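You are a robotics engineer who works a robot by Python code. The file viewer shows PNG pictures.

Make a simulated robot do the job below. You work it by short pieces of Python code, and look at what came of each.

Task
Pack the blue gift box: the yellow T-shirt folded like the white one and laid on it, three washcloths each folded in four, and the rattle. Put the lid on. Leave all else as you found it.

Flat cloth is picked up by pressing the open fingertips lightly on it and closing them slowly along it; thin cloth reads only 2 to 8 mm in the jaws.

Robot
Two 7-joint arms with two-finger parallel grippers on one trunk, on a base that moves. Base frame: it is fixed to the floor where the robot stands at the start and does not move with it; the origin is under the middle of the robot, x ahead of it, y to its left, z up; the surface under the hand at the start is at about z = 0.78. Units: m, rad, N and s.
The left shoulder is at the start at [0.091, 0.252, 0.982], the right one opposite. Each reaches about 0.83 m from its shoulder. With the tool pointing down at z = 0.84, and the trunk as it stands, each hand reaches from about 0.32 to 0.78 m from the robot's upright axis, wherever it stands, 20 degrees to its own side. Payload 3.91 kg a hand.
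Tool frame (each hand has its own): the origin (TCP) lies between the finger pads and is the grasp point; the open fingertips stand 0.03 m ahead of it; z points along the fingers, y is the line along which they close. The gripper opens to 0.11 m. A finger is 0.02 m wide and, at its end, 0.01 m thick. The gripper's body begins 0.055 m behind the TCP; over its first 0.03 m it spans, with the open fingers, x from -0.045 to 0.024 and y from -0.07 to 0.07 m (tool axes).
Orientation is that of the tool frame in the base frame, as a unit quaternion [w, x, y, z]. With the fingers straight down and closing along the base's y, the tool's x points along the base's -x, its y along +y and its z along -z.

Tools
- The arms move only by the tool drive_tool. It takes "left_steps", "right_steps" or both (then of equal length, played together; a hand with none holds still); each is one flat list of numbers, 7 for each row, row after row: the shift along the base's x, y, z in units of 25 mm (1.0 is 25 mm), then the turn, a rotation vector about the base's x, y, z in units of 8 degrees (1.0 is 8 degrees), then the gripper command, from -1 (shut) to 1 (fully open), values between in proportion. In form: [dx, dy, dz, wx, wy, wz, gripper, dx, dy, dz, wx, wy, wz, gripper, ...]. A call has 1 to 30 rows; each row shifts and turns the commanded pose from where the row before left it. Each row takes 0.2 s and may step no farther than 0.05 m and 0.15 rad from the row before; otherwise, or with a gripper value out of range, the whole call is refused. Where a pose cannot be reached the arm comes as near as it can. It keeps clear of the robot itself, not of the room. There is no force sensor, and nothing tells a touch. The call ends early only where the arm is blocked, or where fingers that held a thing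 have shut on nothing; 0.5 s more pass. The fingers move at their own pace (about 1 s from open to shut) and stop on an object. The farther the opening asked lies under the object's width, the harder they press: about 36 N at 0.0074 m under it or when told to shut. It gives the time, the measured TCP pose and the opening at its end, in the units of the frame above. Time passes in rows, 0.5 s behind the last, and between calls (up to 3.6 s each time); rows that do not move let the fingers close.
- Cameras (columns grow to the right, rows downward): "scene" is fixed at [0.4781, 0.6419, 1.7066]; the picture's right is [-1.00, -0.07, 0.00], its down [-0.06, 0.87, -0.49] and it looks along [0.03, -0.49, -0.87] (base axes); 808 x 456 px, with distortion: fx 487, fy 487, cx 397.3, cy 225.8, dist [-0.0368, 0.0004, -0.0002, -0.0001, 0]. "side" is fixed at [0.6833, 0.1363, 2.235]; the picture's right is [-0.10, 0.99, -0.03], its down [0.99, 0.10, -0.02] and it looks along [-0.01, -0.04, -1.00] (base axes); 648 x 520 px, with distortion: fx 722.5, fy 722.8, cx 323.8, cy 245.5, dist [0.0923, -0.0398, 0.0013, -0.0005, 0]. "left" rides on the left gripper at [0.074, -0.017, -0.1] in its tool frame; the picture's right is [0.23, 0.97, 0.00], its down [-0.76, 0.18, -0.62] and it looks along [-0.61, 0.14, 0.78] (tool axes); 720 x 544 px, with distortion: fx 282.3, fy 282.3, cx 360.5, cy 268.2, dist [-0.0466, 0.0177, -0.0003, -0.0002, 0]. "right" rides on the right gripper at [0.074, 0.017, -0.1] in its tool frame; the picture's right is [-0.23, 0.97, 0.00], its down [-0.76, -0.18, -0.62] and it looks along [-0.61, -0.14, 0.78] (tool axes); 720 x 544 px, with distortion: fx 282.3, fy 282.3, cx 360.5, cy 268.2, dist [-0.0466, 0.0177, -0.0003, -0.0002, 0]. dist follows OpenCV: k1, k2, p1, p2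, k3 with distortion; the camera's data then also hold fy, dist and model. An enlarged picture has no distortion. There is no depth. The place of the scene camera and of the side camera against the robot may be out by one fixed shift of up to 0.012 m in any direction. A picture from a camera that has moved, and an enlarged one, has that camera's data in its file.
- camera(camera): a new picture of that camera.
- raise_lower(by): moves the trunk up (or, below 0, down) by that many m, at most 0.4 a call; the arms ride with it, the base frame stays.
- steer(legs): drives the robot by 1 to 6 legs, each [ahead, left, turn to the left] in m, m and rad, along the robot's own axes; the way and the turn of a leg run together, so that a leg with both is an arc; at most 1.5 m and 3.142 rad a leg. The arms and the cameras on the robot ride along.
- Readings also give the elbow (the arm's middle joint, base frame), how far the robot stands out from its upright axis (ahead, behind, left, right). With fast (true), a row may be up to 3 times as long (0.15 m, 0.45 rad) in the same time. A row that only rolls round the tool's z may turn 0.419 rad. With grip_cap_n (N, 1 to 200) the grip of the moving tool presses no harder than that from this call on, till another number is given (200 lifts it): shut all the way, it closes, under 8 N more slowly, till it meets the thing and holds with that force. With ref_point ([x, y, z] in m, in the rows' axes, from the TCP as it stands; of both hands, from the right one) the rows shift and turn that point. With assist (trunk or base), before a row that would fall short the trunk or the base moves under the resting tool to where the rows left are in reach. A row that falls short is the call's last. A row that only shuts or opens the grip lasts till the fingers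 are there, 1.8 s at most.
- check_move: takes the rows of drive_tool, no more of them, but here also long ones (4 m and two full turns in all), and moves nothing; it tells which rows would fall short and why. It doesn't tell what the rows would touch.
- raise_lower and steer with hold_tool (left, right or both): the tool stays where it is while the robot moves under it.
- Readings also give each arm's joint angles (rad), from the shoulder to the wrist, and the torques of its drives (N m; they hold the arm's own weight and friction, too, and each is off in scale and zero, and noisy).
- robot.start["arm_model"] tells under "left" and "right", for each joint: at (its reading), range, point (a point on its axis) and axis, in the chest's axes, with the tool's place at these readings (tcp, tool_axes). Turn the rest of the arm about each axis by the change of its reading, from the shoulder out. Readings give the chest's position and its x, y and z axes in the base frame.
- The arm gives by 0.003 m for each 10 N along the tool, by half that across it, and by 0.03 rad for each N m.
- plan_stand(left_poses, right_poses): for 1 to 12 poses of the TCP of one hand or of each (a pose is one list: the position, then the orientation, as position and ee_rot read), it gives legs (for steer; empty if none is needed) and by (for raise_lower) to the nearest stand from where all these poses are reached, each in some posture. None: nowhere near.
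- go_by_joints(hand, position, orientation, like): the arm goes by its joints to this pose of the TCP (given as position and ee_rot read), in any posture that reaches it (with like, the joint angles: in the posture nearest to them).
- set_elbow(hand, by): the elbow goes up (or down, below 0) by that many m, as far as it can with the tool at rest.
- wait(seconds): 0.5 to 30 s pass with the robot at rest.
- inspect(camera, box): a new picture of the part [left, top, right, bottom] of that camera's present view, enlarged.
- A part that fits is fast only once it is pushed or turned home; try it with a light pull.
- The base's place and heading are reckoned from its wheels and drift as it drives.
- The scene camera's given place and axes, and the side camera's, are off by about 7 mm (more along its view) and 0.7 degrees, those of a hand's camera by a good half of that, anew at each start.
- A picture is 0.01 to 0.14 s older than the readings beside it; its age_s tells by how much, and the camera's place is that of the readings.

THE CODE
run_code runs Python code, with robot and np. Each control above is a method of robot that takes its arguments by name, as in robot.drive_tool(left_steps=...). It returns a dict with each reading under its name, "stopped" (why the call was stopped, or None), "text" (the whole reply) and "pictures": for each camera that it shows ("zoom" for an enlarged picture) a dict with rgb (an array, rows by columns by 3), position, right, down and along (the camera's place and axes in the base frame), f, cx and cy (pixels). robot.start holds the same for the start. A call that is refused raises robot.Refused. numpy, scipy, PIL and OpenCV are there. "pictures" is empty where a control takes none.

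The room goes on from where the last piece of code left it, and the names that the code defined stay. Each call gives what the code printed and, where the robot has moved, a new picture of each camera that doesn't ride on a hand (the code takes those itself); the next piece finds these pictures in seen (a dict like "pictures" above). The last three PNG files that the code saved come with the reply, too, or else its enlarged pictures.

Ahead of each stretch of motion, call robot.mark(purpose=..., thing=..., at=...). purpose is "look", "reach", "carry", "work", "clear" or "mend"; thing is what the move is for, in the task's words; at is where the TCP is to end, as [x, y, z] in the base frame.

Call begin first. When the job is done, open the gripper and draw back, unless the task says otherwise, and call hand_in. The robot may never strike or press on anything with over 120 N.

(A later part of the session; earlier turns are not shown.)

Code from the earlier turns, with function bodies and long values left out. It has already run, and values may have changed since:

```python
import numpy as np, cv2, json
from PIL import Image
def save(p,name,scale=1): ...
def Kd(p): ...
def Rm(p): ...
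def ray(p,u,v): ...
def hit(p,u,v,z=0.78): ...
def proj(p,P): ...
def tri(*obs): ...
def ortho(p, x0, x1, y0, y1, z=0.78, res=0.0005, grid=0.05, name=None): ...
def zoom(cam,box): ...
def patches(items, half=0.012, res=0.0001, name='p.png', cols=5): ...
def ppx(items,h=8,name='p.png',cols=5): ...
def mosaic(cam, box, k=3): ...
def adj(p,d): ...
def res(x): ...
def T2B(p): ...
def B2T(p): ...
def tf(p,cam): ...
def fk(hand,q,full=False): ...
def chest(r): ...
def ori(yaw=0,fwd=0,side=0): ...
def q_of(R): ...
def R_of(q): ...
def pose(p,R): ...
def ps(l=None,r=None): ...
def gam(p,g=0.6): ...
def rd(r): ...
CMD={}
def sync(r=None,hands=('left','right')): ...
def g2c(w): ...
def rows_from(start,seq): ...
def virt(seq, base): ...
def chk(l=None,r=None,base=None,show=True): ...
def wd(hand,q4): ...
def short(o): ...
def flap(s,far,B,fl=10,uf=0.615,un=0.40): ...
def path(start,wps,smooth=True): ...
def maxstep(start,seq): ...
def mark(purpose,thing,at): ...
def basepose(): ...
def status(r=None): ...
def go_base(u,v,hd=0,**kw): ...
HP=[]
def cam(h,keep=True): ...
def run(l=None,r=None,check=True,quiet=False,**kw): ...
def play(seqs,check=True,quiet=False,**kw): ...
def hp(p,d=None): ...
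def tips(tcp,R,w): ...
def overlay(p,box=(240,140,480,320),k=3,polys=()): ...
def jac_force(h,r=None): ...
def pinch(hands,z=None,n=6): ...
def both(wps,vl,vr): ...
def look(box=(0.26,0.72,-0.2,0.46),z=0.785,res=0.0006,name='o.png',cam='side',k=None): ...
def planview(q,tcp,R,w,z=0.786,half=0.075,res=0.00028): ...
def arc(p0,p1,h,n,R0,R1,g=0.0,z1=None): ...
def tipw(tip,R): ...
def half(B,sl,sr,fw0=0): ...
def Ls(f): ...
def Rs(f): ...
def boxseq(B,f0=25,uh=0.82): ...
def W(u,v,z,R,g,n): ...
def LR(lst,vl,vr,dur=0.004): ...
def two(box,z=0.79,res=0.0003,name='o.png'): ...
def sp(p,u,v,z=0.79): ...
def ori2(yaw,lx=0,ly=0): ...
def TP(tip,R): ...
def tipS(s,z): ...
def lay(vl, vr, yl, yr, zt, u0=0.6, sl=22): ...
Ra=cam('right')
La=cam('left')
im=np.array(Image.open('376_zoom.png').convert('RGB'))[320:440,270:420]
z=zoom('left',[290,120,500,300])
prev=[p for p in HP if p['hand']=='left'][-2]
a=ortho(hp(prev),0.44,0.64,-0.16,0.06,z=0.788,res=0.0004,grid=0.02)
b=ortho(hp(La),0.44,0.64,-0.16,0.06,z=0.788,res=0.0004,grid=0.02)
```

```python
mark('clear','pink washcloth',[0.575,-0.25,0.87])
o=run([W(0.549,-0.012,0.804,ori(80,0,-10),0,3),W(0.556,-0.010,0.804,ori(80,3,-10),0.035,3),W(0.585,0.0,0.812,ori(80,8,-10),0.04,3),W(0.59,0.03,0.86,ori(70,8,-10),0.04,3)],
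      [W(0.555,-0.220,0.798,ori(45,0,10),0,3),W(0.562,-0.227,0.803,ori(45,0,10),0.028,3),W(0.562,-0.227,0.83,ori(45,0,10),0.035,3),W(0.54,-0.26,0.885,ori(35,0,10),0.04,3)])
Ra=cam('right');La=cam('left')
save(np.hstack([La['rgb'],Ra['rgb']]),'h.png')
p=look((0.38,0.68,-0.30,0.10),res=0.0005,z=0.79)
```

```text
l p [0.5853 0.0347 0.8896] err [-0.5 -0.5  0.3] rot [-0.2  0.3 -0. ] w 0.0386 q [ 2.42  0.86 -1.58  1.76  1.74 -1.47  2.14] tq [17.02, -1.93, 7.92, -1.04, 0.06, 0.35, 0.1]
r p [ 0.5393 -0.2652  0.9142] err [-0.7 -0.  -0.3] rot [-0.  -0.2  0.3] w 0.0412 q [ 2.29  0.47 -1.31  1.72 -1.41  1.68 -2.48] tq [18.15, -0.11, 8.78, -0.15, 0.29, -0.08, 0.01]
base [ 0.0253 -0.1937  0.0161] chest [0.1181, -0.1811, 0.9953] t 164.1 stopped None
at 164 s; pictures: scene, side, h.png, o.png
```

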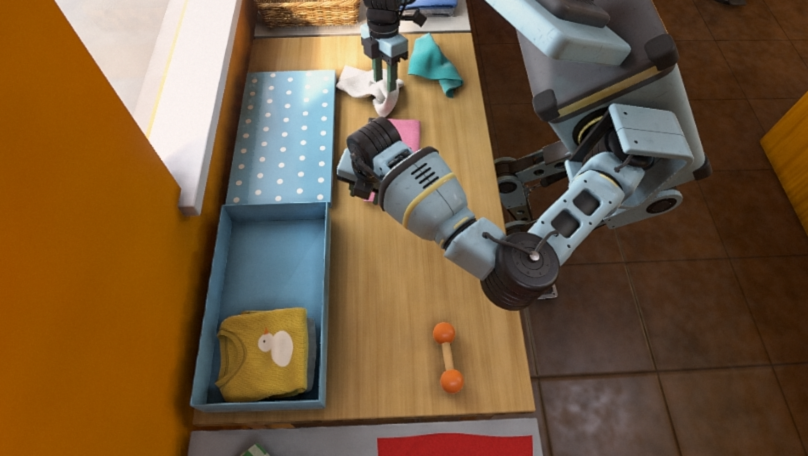

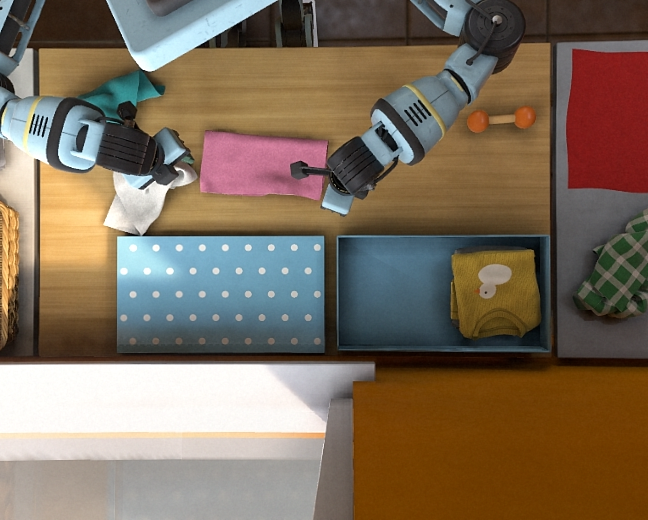

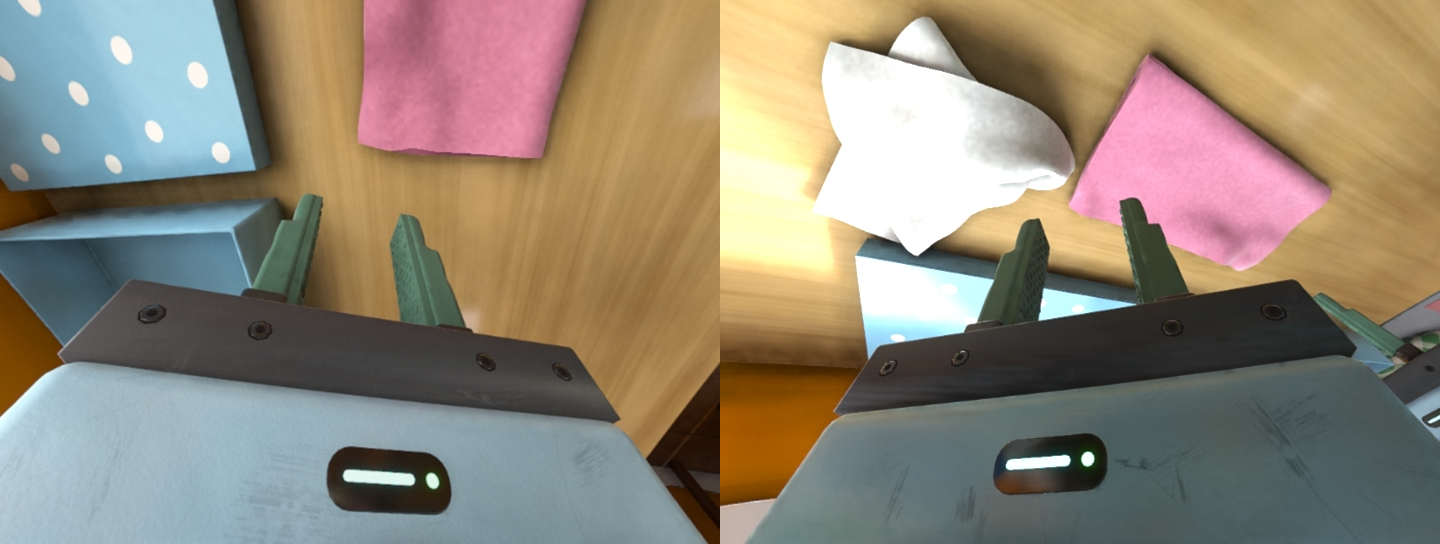

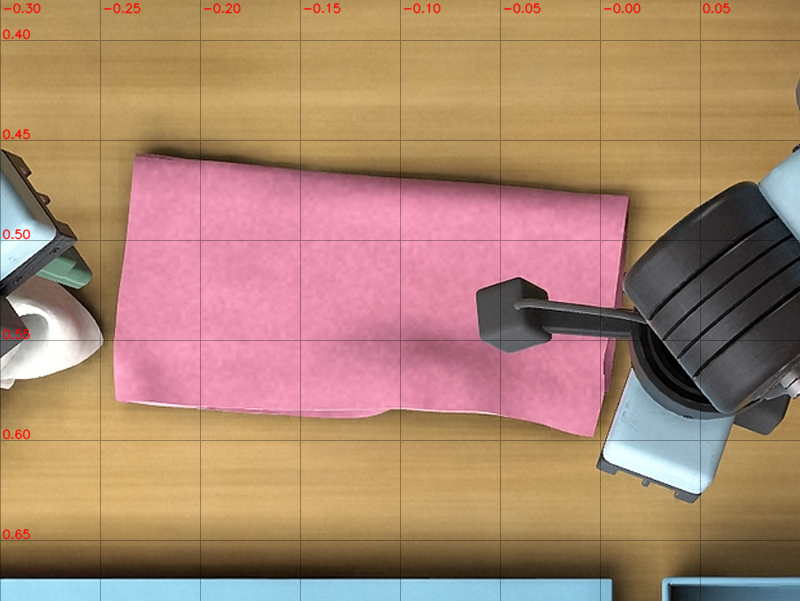

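```python
mark('reach','pink washcloth',[0.528,-0.114,0.818])
Rm_=ori(-4.7)
o=run([W(0.55,-0.04,0.865,ori(30,4,-5),0.048,6),W(0.528,-0.114,0.83,Rm_,0.052,6)],[W(0.50,-0.32,0.895,ori(15,0,5),0.04,6),W(0.47,-0.37,0.895,ori(0,0,0),0.04,6)])
La=cam('left')
im=ortho(hp(La),0.42,0.64,-0.28,0.05,z=0.791,res=0.0004,grid=0.02); save(im,'h.png')
```

```text
l p [ 0.5278 -0.1143  0.8602] err [-0.2 -0.3  0.2] rot [ 0.4  0.1 -0.2] w 0.0515 q [ 2.38  0.44 -1.59  1.76  1.74 -1.6   1.24] tq [18.22, -0.27, 7.63, -1.18, 0.11, 0.03, 0.08]
r p [ 0.4701 -0.3699  0.9247] err [ 0.1  0.1 -0.3] rot [-0.1 -0.1  0.3] w 0.0412 q [ 2.37  0.75 -1.34  2.04 -1.31  1.82 -1.81] tq [15.26, -1.01, 7.74, -1.29, 0.22, -0.08, 0.02]
base [ 0.0254 -0.1937  0.0161] chest [0.1181, -0.1807, 0.9957] t 167.0 stopped None
at 167 s; pictures: scene, side, h.png
```

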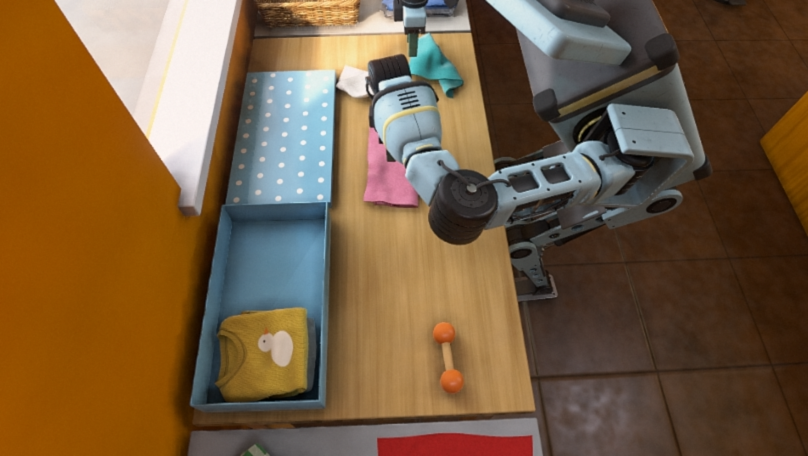

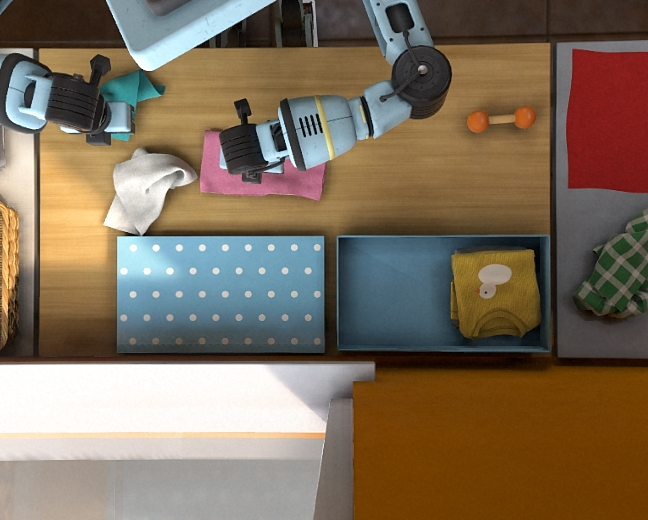

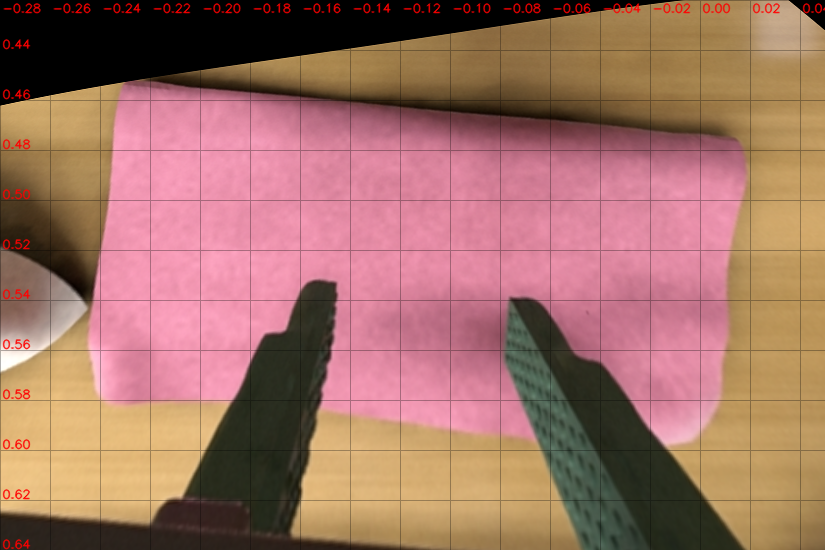

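```python
o=run([W(0.525,-0.112,0.802,Rm_,0.052,3),W(0.525,-0.112,0.7835,Rm_,0.052,3)])
el=B2T(o['left_position'])[2]-CMD['left'][0][2]
if el>0.002: o=pinch(('left',),n=6)
La=cam('left')
save(La,'h.png')
p=look((0.38,0.68,-0.30,0.10),res=0.0005,z=0.79,cam='scene')
```

```text
l p [ 0.5251 -0.1127  0.8183] err [ 0.1 -0.7  4.8] rot [ 0.2 -0.1  0.1] w 0.0515 q [ 2.33  0.45 -1.65  1.79  1.67 -1.53  1.25] tq [13.95, -0.32, 5.11, -0.2, 0.08, 0.4, 0.13]
r p [ 0.4693 -0.3702  0.9248] err [-0.7 -0.2 -0.2] rot [-0.1 -0.2 -0.2] w 0.0412 q [ 2.37  0.76 -1.35  2.04 -1.31  1.81 -1.81] tq [14.86, -0.28, 7.99, -0.68, 0.1, -0.06, 0.05]
base [ 0.0253 -0.1937  0.0161] chest [0.1171, -0.181, 0.9962] t 168.5 stopped None
l p [ 0.5252 -0.1136  0.8189] err [ 0.2 -1.6  5.4] rot [-0.1 -0.3 -0. ] w 0.0084 q [ 2.33  0.46 -1.64  1.8   1.66 -1.52  1.25] tq [13.17, 0.31, 3.73, 0.17, 0.36, -0.16, 0.17]
r p [ 0.4694 -0.3705  0.9246] err [-0.6 -0.5 -0.4] rot [-0.1 -0.1 -0.2] w 0.0412 q [ 2.37  0.75 -1.35  2.04 -1.31  1.81 -1.81] tq [15.3, -0.8, 7.89, -1.08, 0.14, -0.08, 0.03]
base [ 0.0254 -0.1938 -0.0985] chest [0.1174, -0.1813, 0.996] t 170.6 stopped None
at 171 s; pictures: scene, side, h.png, o.png
```

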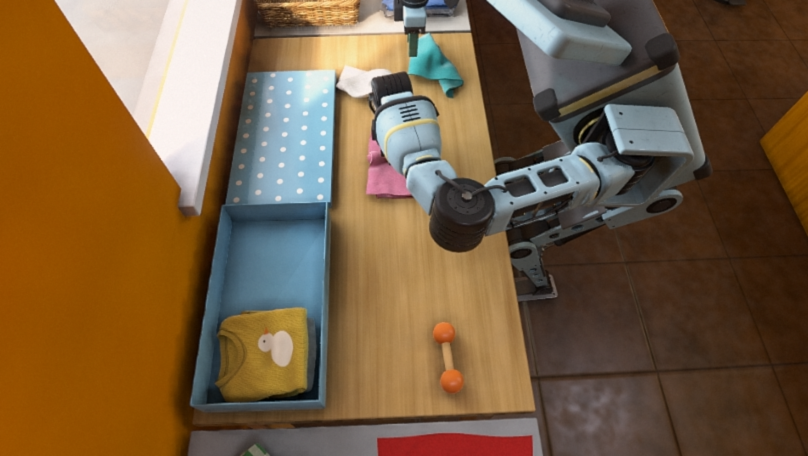

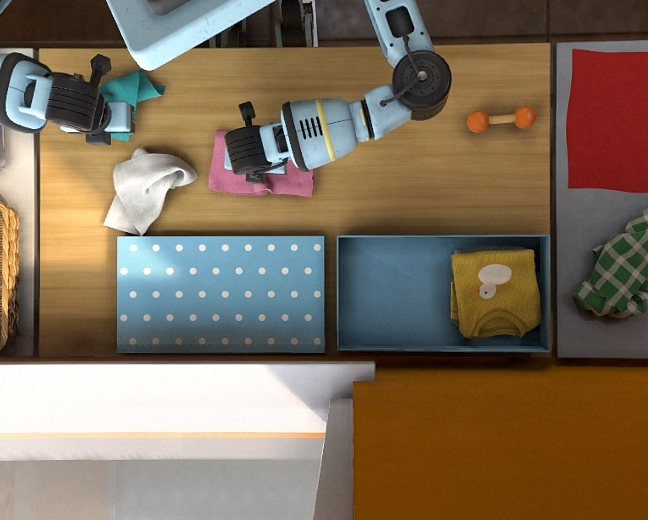

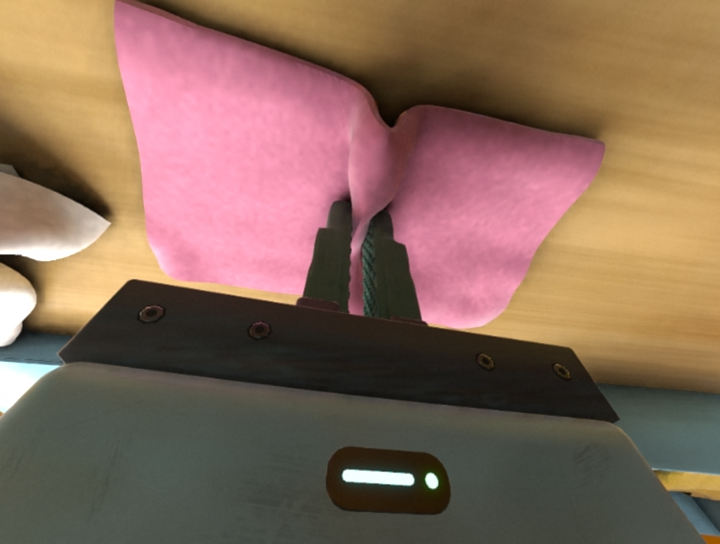

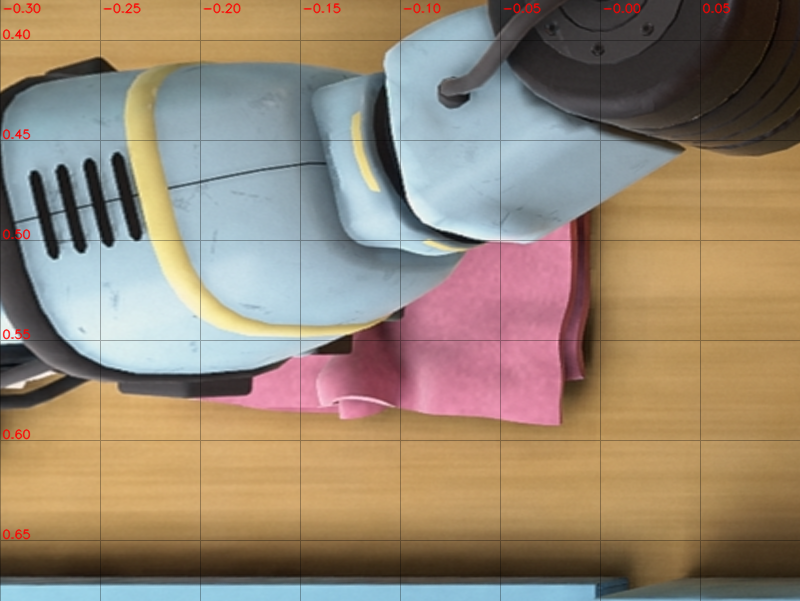

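```python
mark('carry','pink washcloth',[0.74,0.112,0.83])
o=run([W(0.525,-0.112,0.87,Rm_,0,5),W(0.56,-0.06,0.95,ori(-35,5),0,6),W(0.65,0.05,0.985,ori(-88,18),0,8)])
La=cam('left')
save(La,'h.png')
zc=tf(zoom('scene',[250,110,420,260]),'scene'); save(zc,'z.png')
zs=tf(zoom('side',[290,170,430,290]),'side'); save(zs,'z2.png')
```

```text
l p [0.6415 0.0501 1.0137] err [0.7 0.1 0.2] rot [ 0.3  0.  -0.2] w 0.0078 q [ 2.55  0.68 -1.44  1.48  1.57 -1.72 -0.74] tq [18.67, -1.78, 7.39, -0.68, -0.26, 0.36, -0.07]
r p [ 0.4701 -0.3702  0.9245] err [ 0.1 -0.2 -0.5] rot [-0.1 -0.1 -0.2] w 0.0412 q [ 2.38  0.75 -1.34  2.04 -1.31  1.82 -1.8 ] tq [15.2, -0.82, 7.85, -1.18, 0.16, -0.04, 0.04]
base [ 0.0254 -0.1937  0.0161] chest [0.1183, -0.1809, 0.9946] t 174.9 stopped None
at 176 s; pictures: scene, side, h.png, z.png, z2.png
```

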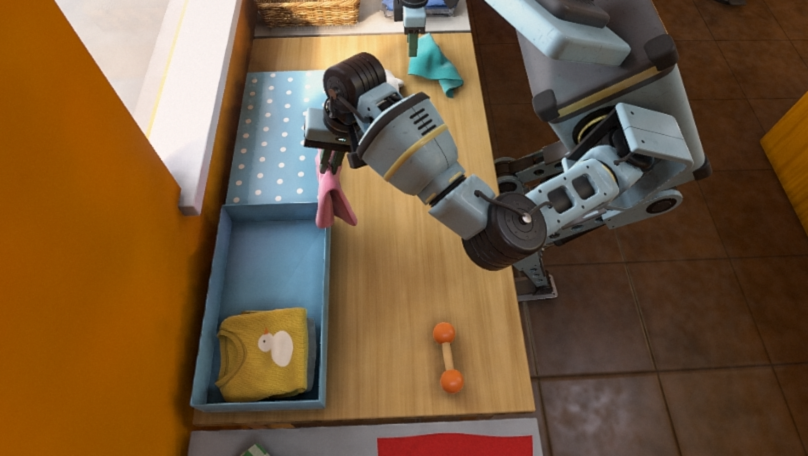

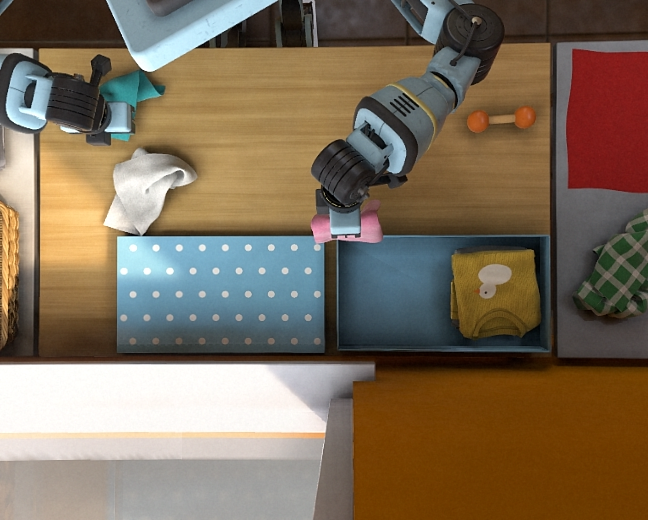

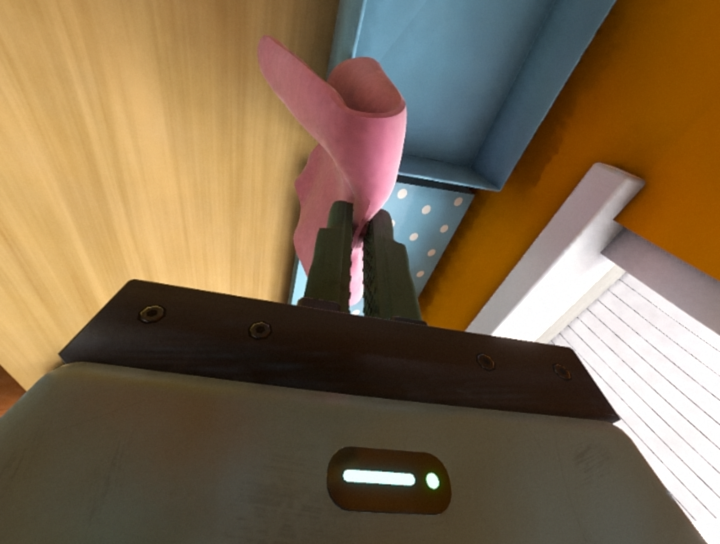

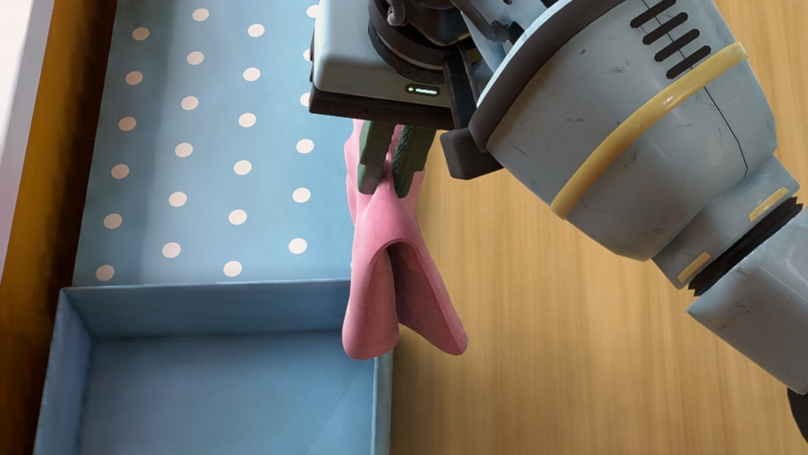

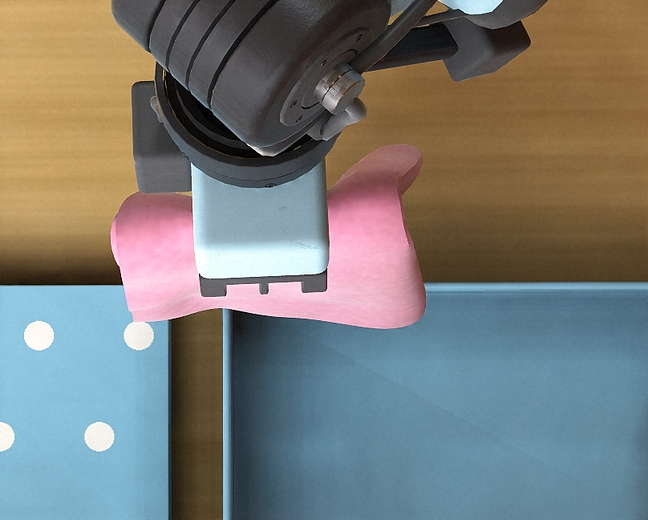

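```python
print('near closed',tri((zc,460,350),(hp(La),266,39),(zs,408,148)))
print('far closed',tri((zc,365,358),(hp(La),360,58)))
print('far open',hit(zs,135,320,0.885),'near open',hit(zs,120,200,0.885), hit(hp(La),296,182,0.885))
```

```text
near closed (array([0.611 , 0.1127, 0.8808]), [0.001926923437933099, 0.0035382127191513407, 0.0016659198942390874])
far closed (array([0.6711, 0.1168, 0.8804]), [0.002902008817363676, 0.0029020088173637923])
far open [ 0.6866 -0.0049  0.885 ] near open [ 0.6348 -0.0113  0.885 ] [0.6358 0.0254 0.885 ]
at 176 s; pictures: none, as the robot has not moved
```

```python
def Lf(f,yaw=-90): return ori(yaw,f)
v0=0.107
o=run([W(0.76,0.10,0.975,Lf(32),0,5),W(0.815,v0,0.93,Lf(38),0,4),W(0.848,v0,0.893,Lf(38),0,3),W(0.835,v0,0.881,Lf(38),0,2),W(0.805,v0,0.873,Lf(35),0,3),W(0.765,v0,0.845,Lf(26),0,4),W(0.725,v0,0.808,Lf(14),0,5)])
La=cam('left')
save(La,'h.png')
zc=tf(zoom('scene',[200,190,350,320]),'scene'); save(zc,'z.png')
```

```text
l p [0.7181 0.1057 0.8379] err [ 0.3 -1.3  0.8] rot [ 0.3 -0.2 -0.3] w 0.0076 q [ 2.25  0.66 -1.52  1.22  1.44 -1.44 -1.02] tq [19.81, -0.16, 6.97, 0.27, -0.02, 0.1, 0.08]
r p [ 0.47   -0.3701  0.9245] err [-0.  -0.1 -0.5] rot [-0.1 -0.1 -0.2] w 0.0412 q [ 2.37  0.75 -1.34  2.04 -1.31  1.82 -1.8 ] tq [15.47, -0.89, 7.95, -1.2, 0.14, -0.06, 0.06]
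base [ 0.0254 -0.1937  0.0161] chest [0.118, -0.1811, 0.9957] t 182.3 stopped None
at 182 s; pictures: scene, side, h.png, z.png
```

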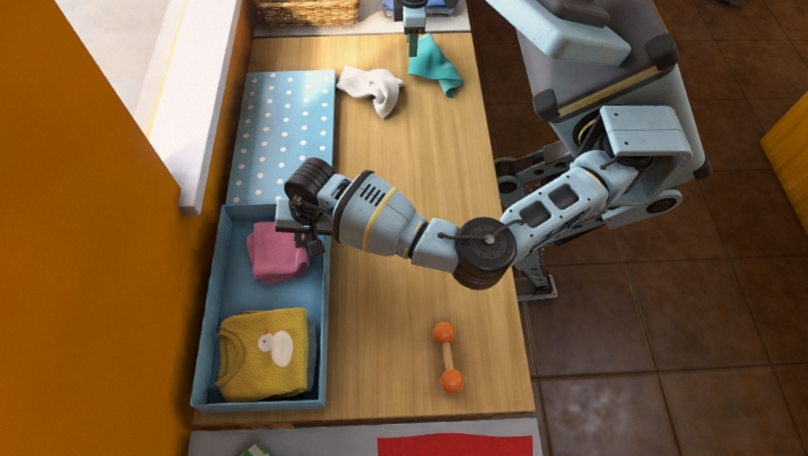

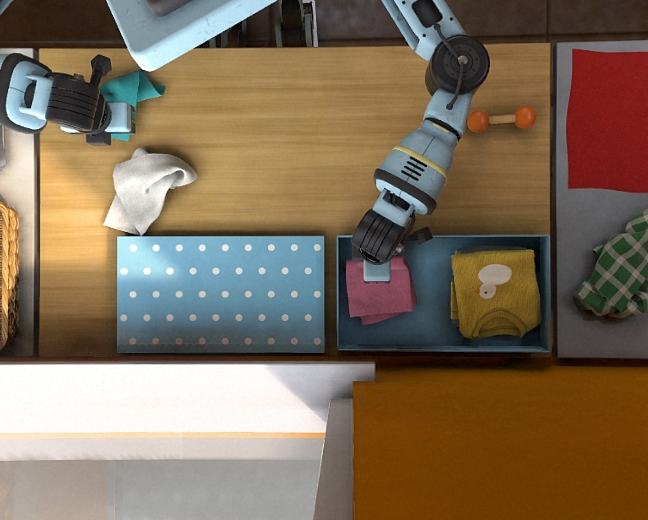

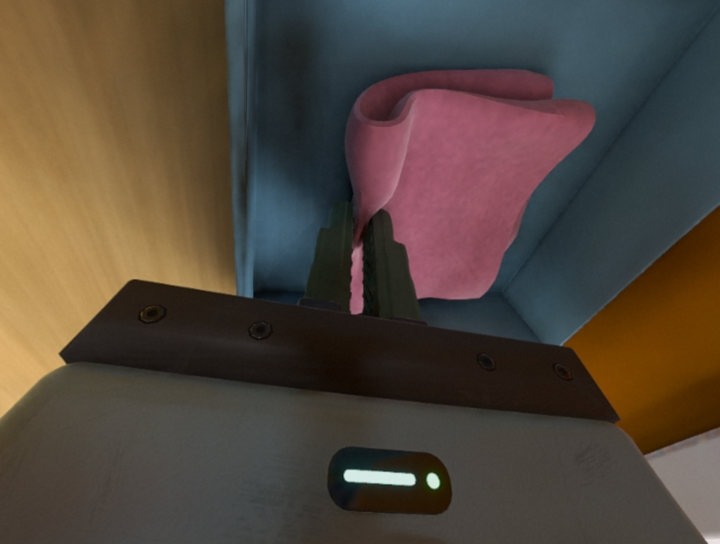

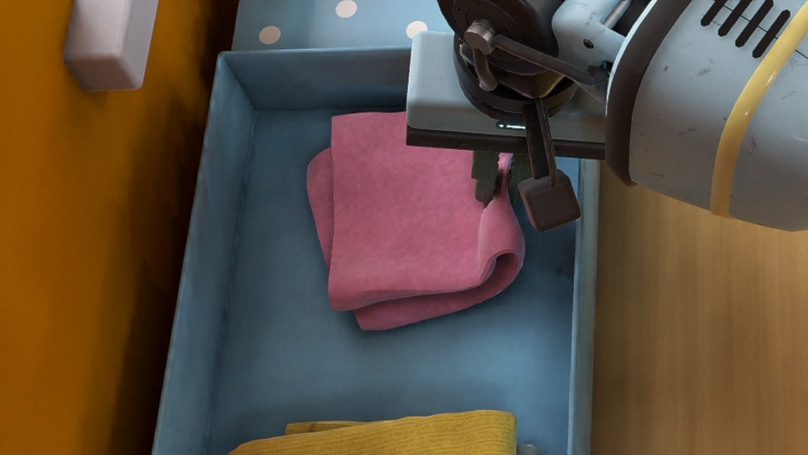

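```python
two((0.66,0.90,0.02,0.26),z=0.793,res=0.00035);
```

```text
at 182 s; pictures: o.png
```

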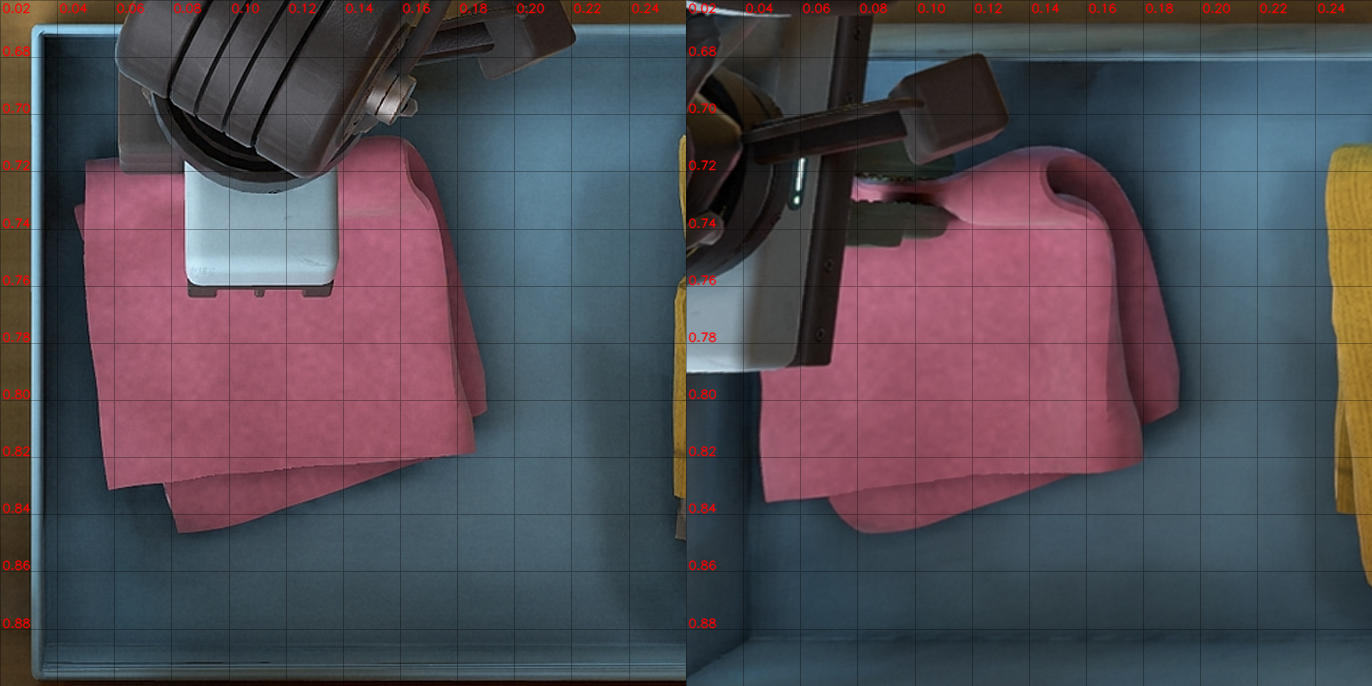

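```python
o=run([W(0.707,0.113,0.809,ori(-82,4),0,6)])
two((0.66,0.90,0.02,0.26),z=0.793,res=0.00035);
```

```text
l p [0.7057 0.1122 0.8396] err [ 0.8 -0.8  0.7] rot [ 0.2 -0.3 -0.4] w 0.0076 q [ 2.26  0.61 -1.52  1.08  1.53 -1.6  -0.97] tq [21.16, -0.59, 6.15, -0.26, -0.06, -0.07, 0.11]
r p [ 0.4699 -0.37    0.9246] err [-0.1 -0.  -0.4] rot [-0.1 -0.1 -0.2] w 0.0412 q [ 2.37  0.75 -1.34  2.04 -1.31  1.82 -1.8 ] tq [15.56, -0.45, 8.0, -0.84, 0.18, -0.08, 0.05]
base [ 0.0253 -0.1937 -0.0985] chest [0.1179, -0.1811, 0.9957] t 183.9 stopped None
at 184 s; pictures: scene, side, o.png
```

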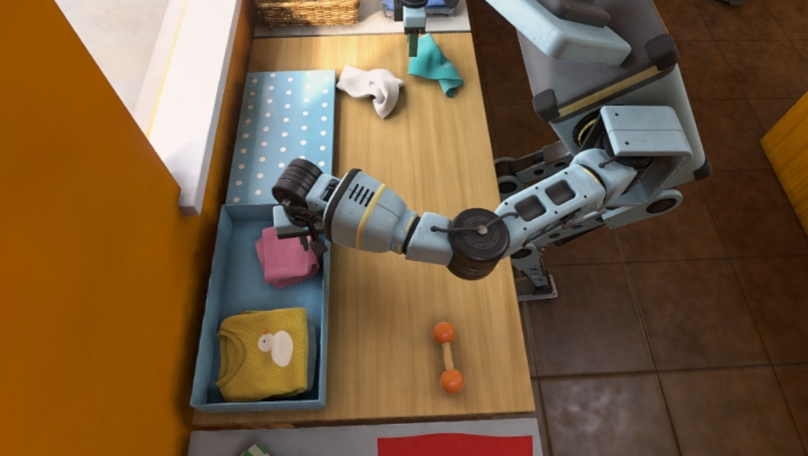

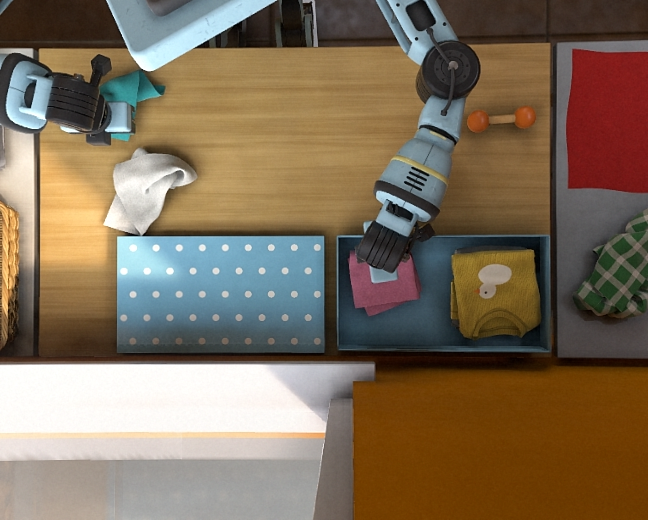

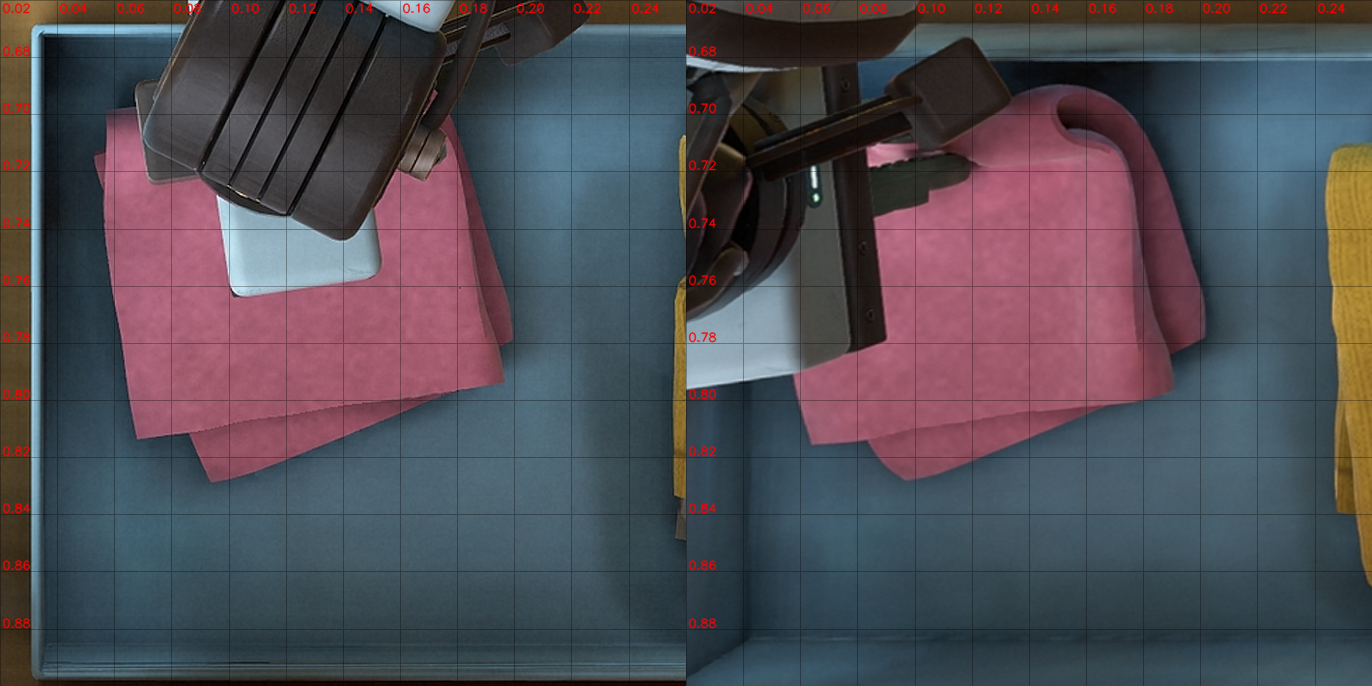

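```python
mark('clear','pink washcloth',[0.62,0.08,0.93])
o=run([W(0.712,0.113,0.812,ori(-82,2),0.03,3),W(0.709,0.113,0.835,ori(-82,3),0.032,2),W(0.70,0.11,0.868,ori(-82,5),0.032,2),W(0.60,0.04,0.90,ori(-75,5),0.035,5)])
two((0.66,0.90,0.02,0.26),z=0.793,res=0.00035);
```

```text
l p [0.5975 0.0396 0.93  ] err [ 0.1 -0.4  0.1] rot [ 0.3 -0.3 -0.3] w 0.0336 q [ 2.42  0.73 -1.47  1.62  1.67 -1.75 -0.4 ] tq [17.88, -1.79, 7.54, -0.84, 0.07, 0.25, 0.06]
r p [ 0.47   -0.3701  0.9247] err [-0.  -0.1 -0.3] rot [-0.1 -0.1 -0.2] w 0.0412 q [ 2.37  0.75 -1.34  2.04 -1.31  1.81 -1.8 ] tq [15.43, -1.26, 8.33, -1.1, 0.05, -0.1, 0.03]
base [ 0.0254 -0.1937  0.0161] chest [0.1181, -0.181, 0.9961] t 186.8 stopped None
at 187 s; pictures: scene, side, o.png
```

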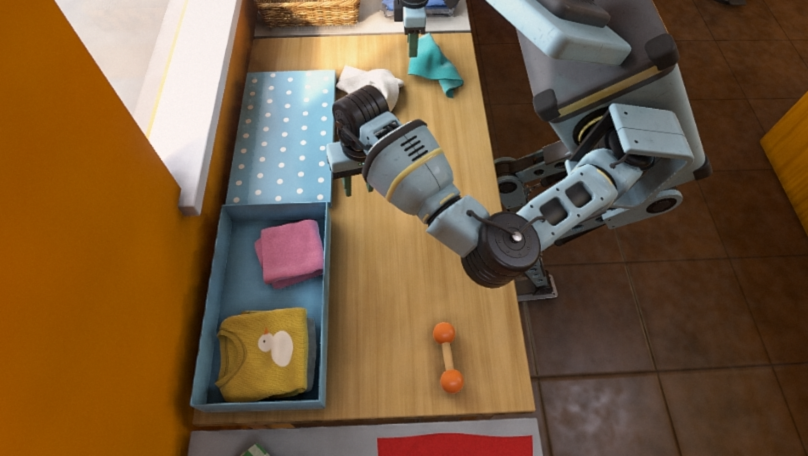

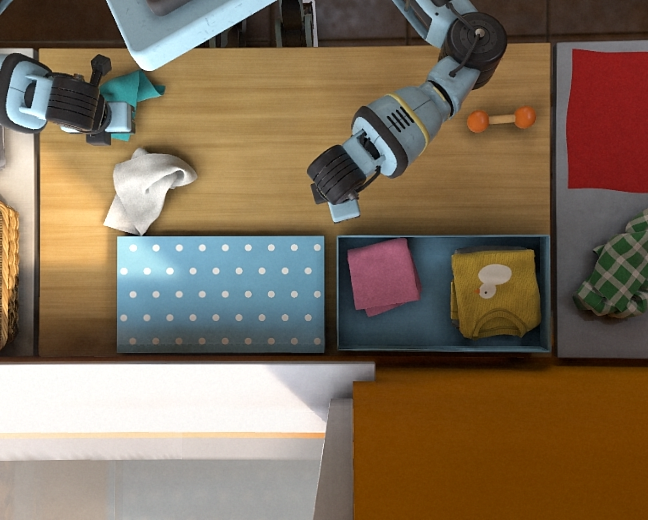

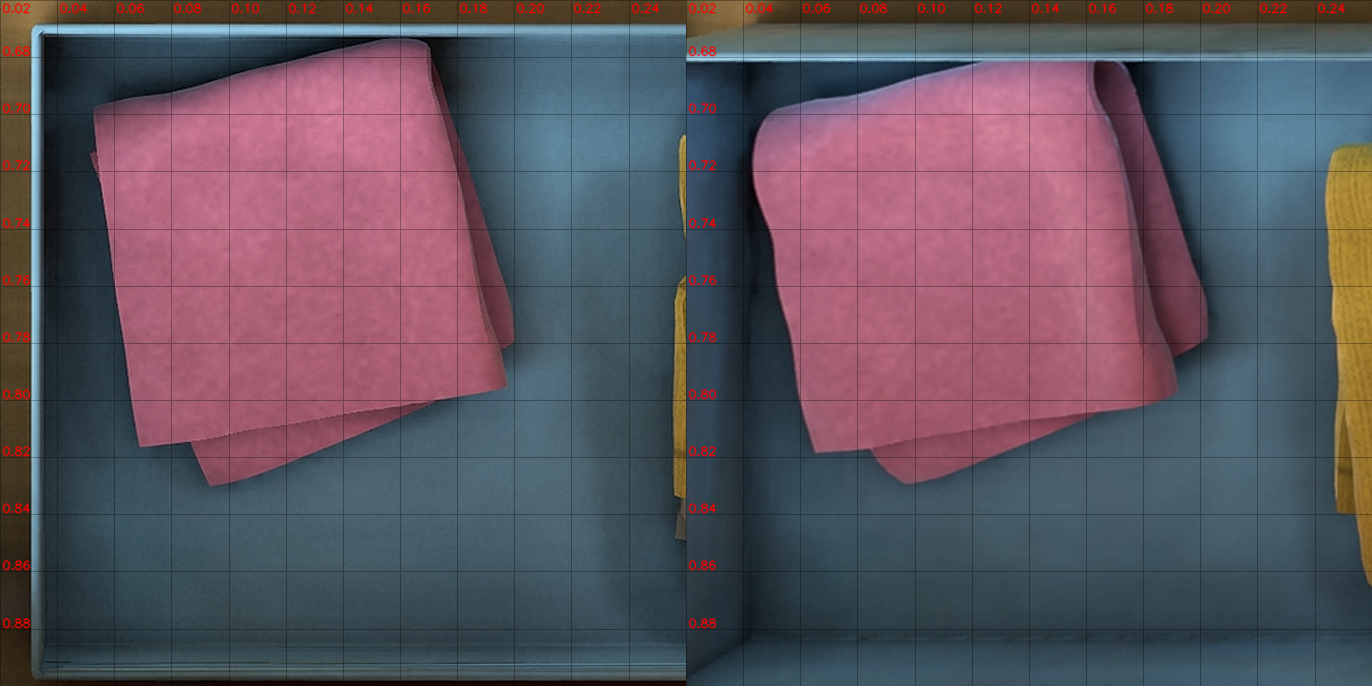

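```python
mark('reach','teal washcloth',[0.467,-0.396,0.812])
RC=ori(-57)
C1=np.array([0.479,-0.384]); dC=np.array([-0.84,-0.545])
o=run(r=[W(*(C1+dC*0.014),0.84,RC,0.04,8)])
Ra=cam('right')
a=planview(hp(Ra),tipw([*(C1+dC*0.014),0.79],RC),RC,0.04,z=0.80)
b=planview(hp(Ra),tipw([*(C1+dC*0.014),0.79],RC),RC,0.04,z=0.785)
save(np.hstack([a,b]),'h2.png'); save(Ra,'h.png')
```

```text
l p [0.5977 0.0393 0.9302] err [ 0.3 -0.7  0.3] rot [ 0.3 -0.2 -0.3] w 0.0336 q [ 2.42  0.73 -1.47  1.62  1.67 -1.75 -0.41] tq [18.0, -1.19, 7.61, -0.9, -0.03, 0.16, 0.09]
r p [ 0.4666 -0.3918  0.8692] err [-0.6 -0.2 -0.8] rot [-0.2 -0.  -0. ] w 0.0412 q [ 2.3   0.85 -1.44  2.13 -1.41  1.71 -0.86] tq [15.02, 0.02, 8.51, -0.44, 0.24, -0.07, 0.08]
base [ 0.0254 -0.1937  0.0161] chest [0.1176, -0.1811, 0.9978] t 188.9 stopped None
at 189 s; pictures: scene, side, h2.png, h.png
```

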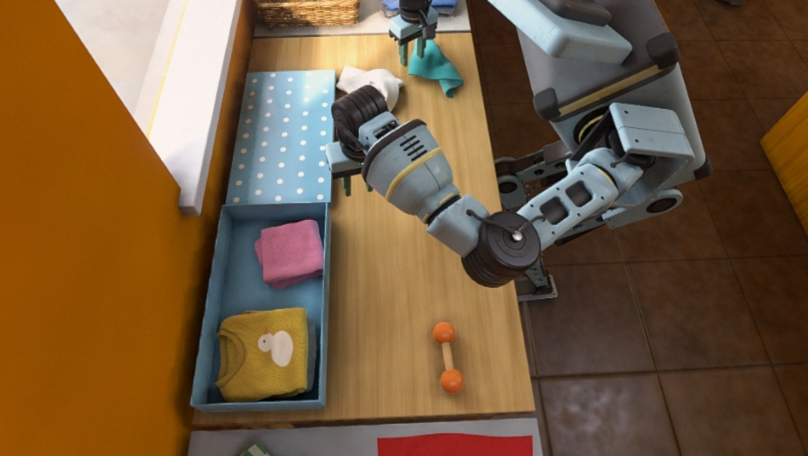

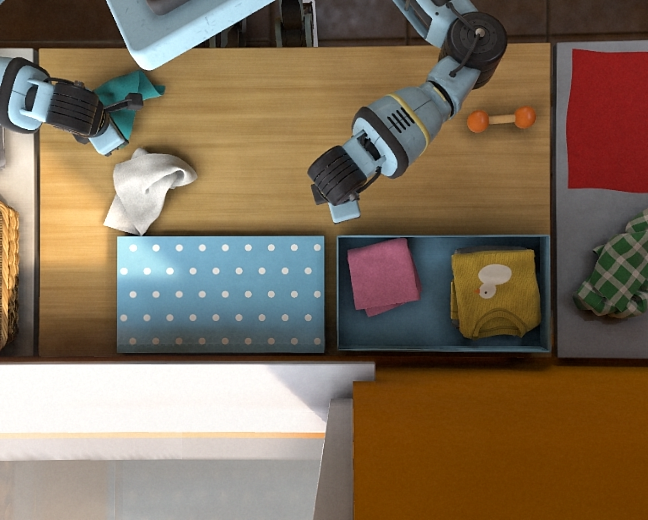

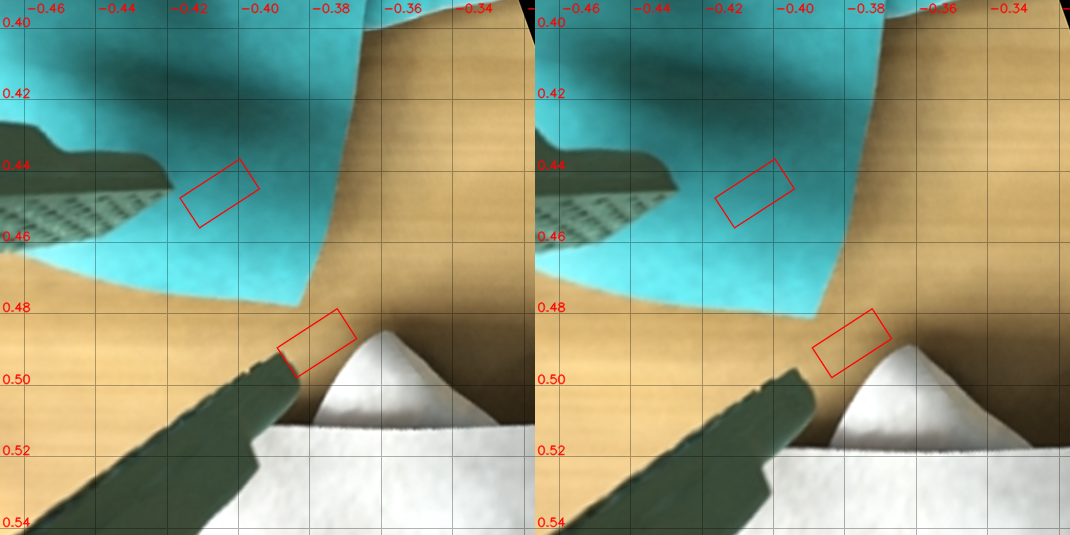

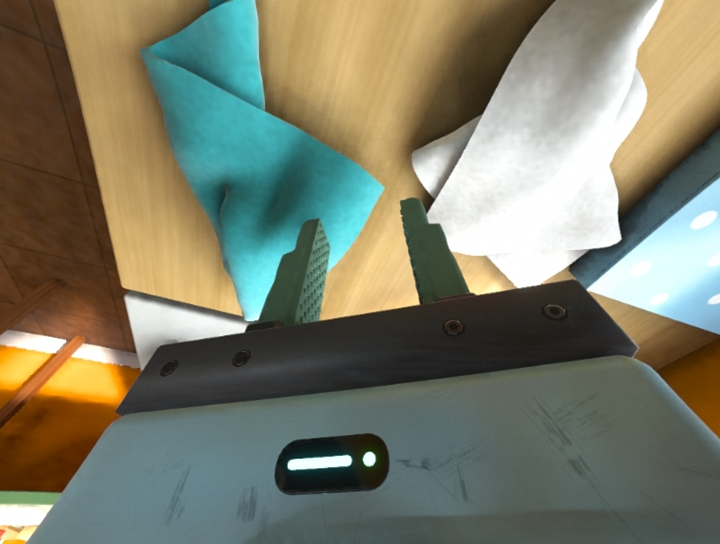

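```python
t=C1+dC*0.013+[0,-0.001]
o=run(r=[W(*t,0.805,RC,0.04,3),W(*t,0.780,RC,0.04,4)])
Ra=cam('right')
el=B2T(o['right_position'])[2]-CMD['right'][0][2]
if el>0.0015: o=pinch(('right',),n=5)
Rb=cam('right')
save(np.hstack([overlay(Ra,k=2),overlay(Rb,k=2)]),'h.png')
```

```text
l p [0.5967 0.0398 0.9305] err [-0.7 -0.2  0.6] rot [ 0.2 -0.3 -0.3] w 0.0336 q [ 2.42  0.73 -1.47  1.62  1.67 -1.75 -0.41] tq [17.5, -1.19, 7.61, -0.8, -0.04, 0.18, 0.1]
r p [ 0.4681 -0.3918  0.8193] err [0.  0.3 9.3] rot [-0.6  0.1  0.1] w 0.0412 q [ 2.24  0.86 -1.52  2.14 -1.52  1.63 -0.86] tq [6.19, -0.93, 2.03, 0.45, -0.08, -0.75, 0.03]
base [ 0.0253 -0.1938 -0.0985] chest [0.117, -0.1808, 0.9953] t 190.6 stopped None
l p [0.5962 0.0397 0.9311] err [-1.2 -0.3  1.2] rot [ 0.2 -0.3 -0.3] w 0.0336 q [ 2.42  0.73 -1.47  1.62  1.67 -1.75 -0.41] tq [17.85, -1.28, 7.46, -0.84, -0.04, 0.13, 0.09]
r p [ 0.4659 -0.3929  0.8191] err [-2.2 -0.8  9.1] rot [-0.5  0.2  0.1] w 0.0076 q [ 2.23  0.86 -1.52  2.15 -1.52  1.64 -0.86] tq [7.08, -1.51, 3.22, -0.29, -0.95, -1.46, 0.05]
base [ 0.0254 -0.1937 -0.0985] chest [0.1165, -0.1811, 0.9952] t 198.2 stopped None
at 198 s; pictures: scene, side, h.png
```

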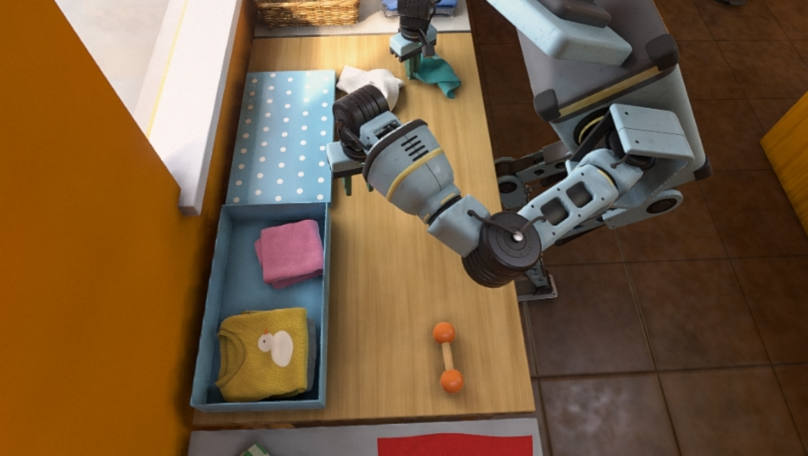

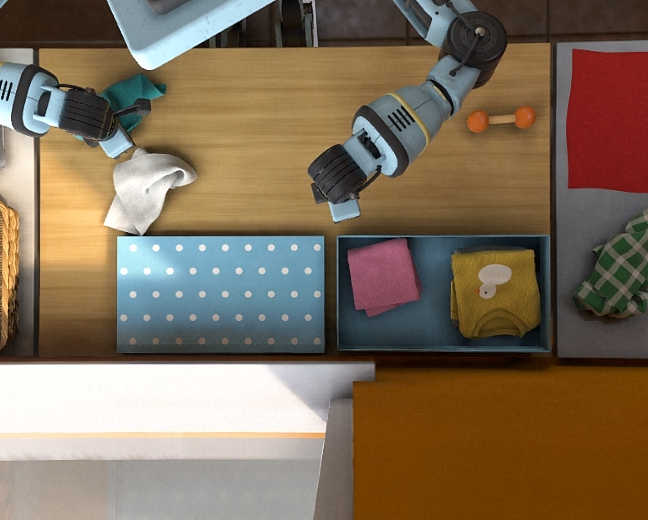

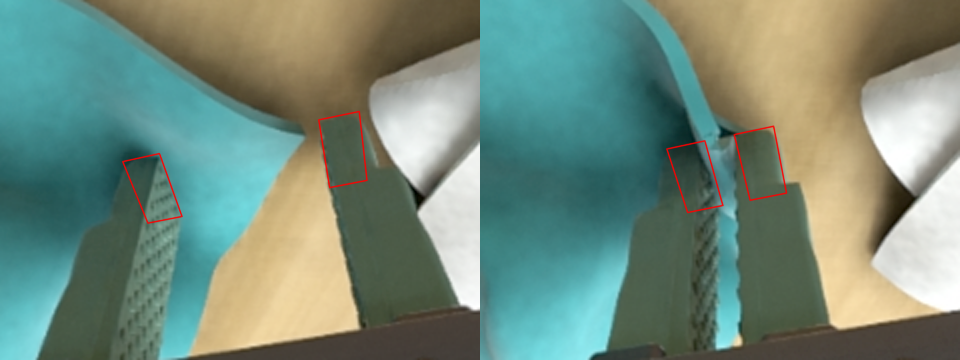

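```python
mark('work','teal washcloth',[0.46,-0.24,1.17])
o=run(r=[W(0.462,-0.39,0.85,RC,0,4),W(0.45,-0.36,0.96,ori(-68,3,8),0,6)])
Ra=cam('right')
save(Ra,'h.png'); save(zoom('scene',[370,0,500,120]),'z.png')
```

```text
l p [0.5977 0.0395 0.9301] err [ 0.3 -0.5  0.2] rot [ 0.3 -0.2 -0.3] w 0.0336 q [ 2.42  0.73 -1.47  1.62  1.67 -1.75 -0.41] tq [17.88, -1.57, 7.44, -0.74, -0.03, 0.18, 0.09]
r p [ 0.448  -0.3644  0.9888] err [-0.5 -0.2 -0.9] rot [-0.1  0.3  0.3] w 0.0062 q [ 2.53  0.81 -1.31  2.06 -1.14  1.74 -0.61] tq [13.45, -1.08, 7.97, -2.34, 0.07, -0.31, 0.06]
base [ 0.0254 -0.1937  0.0161] chest [0.118, -0.1809, 0.995] t 200.8 stopped None
at 201 s; pictures: scene, side, h.png, z.png
```

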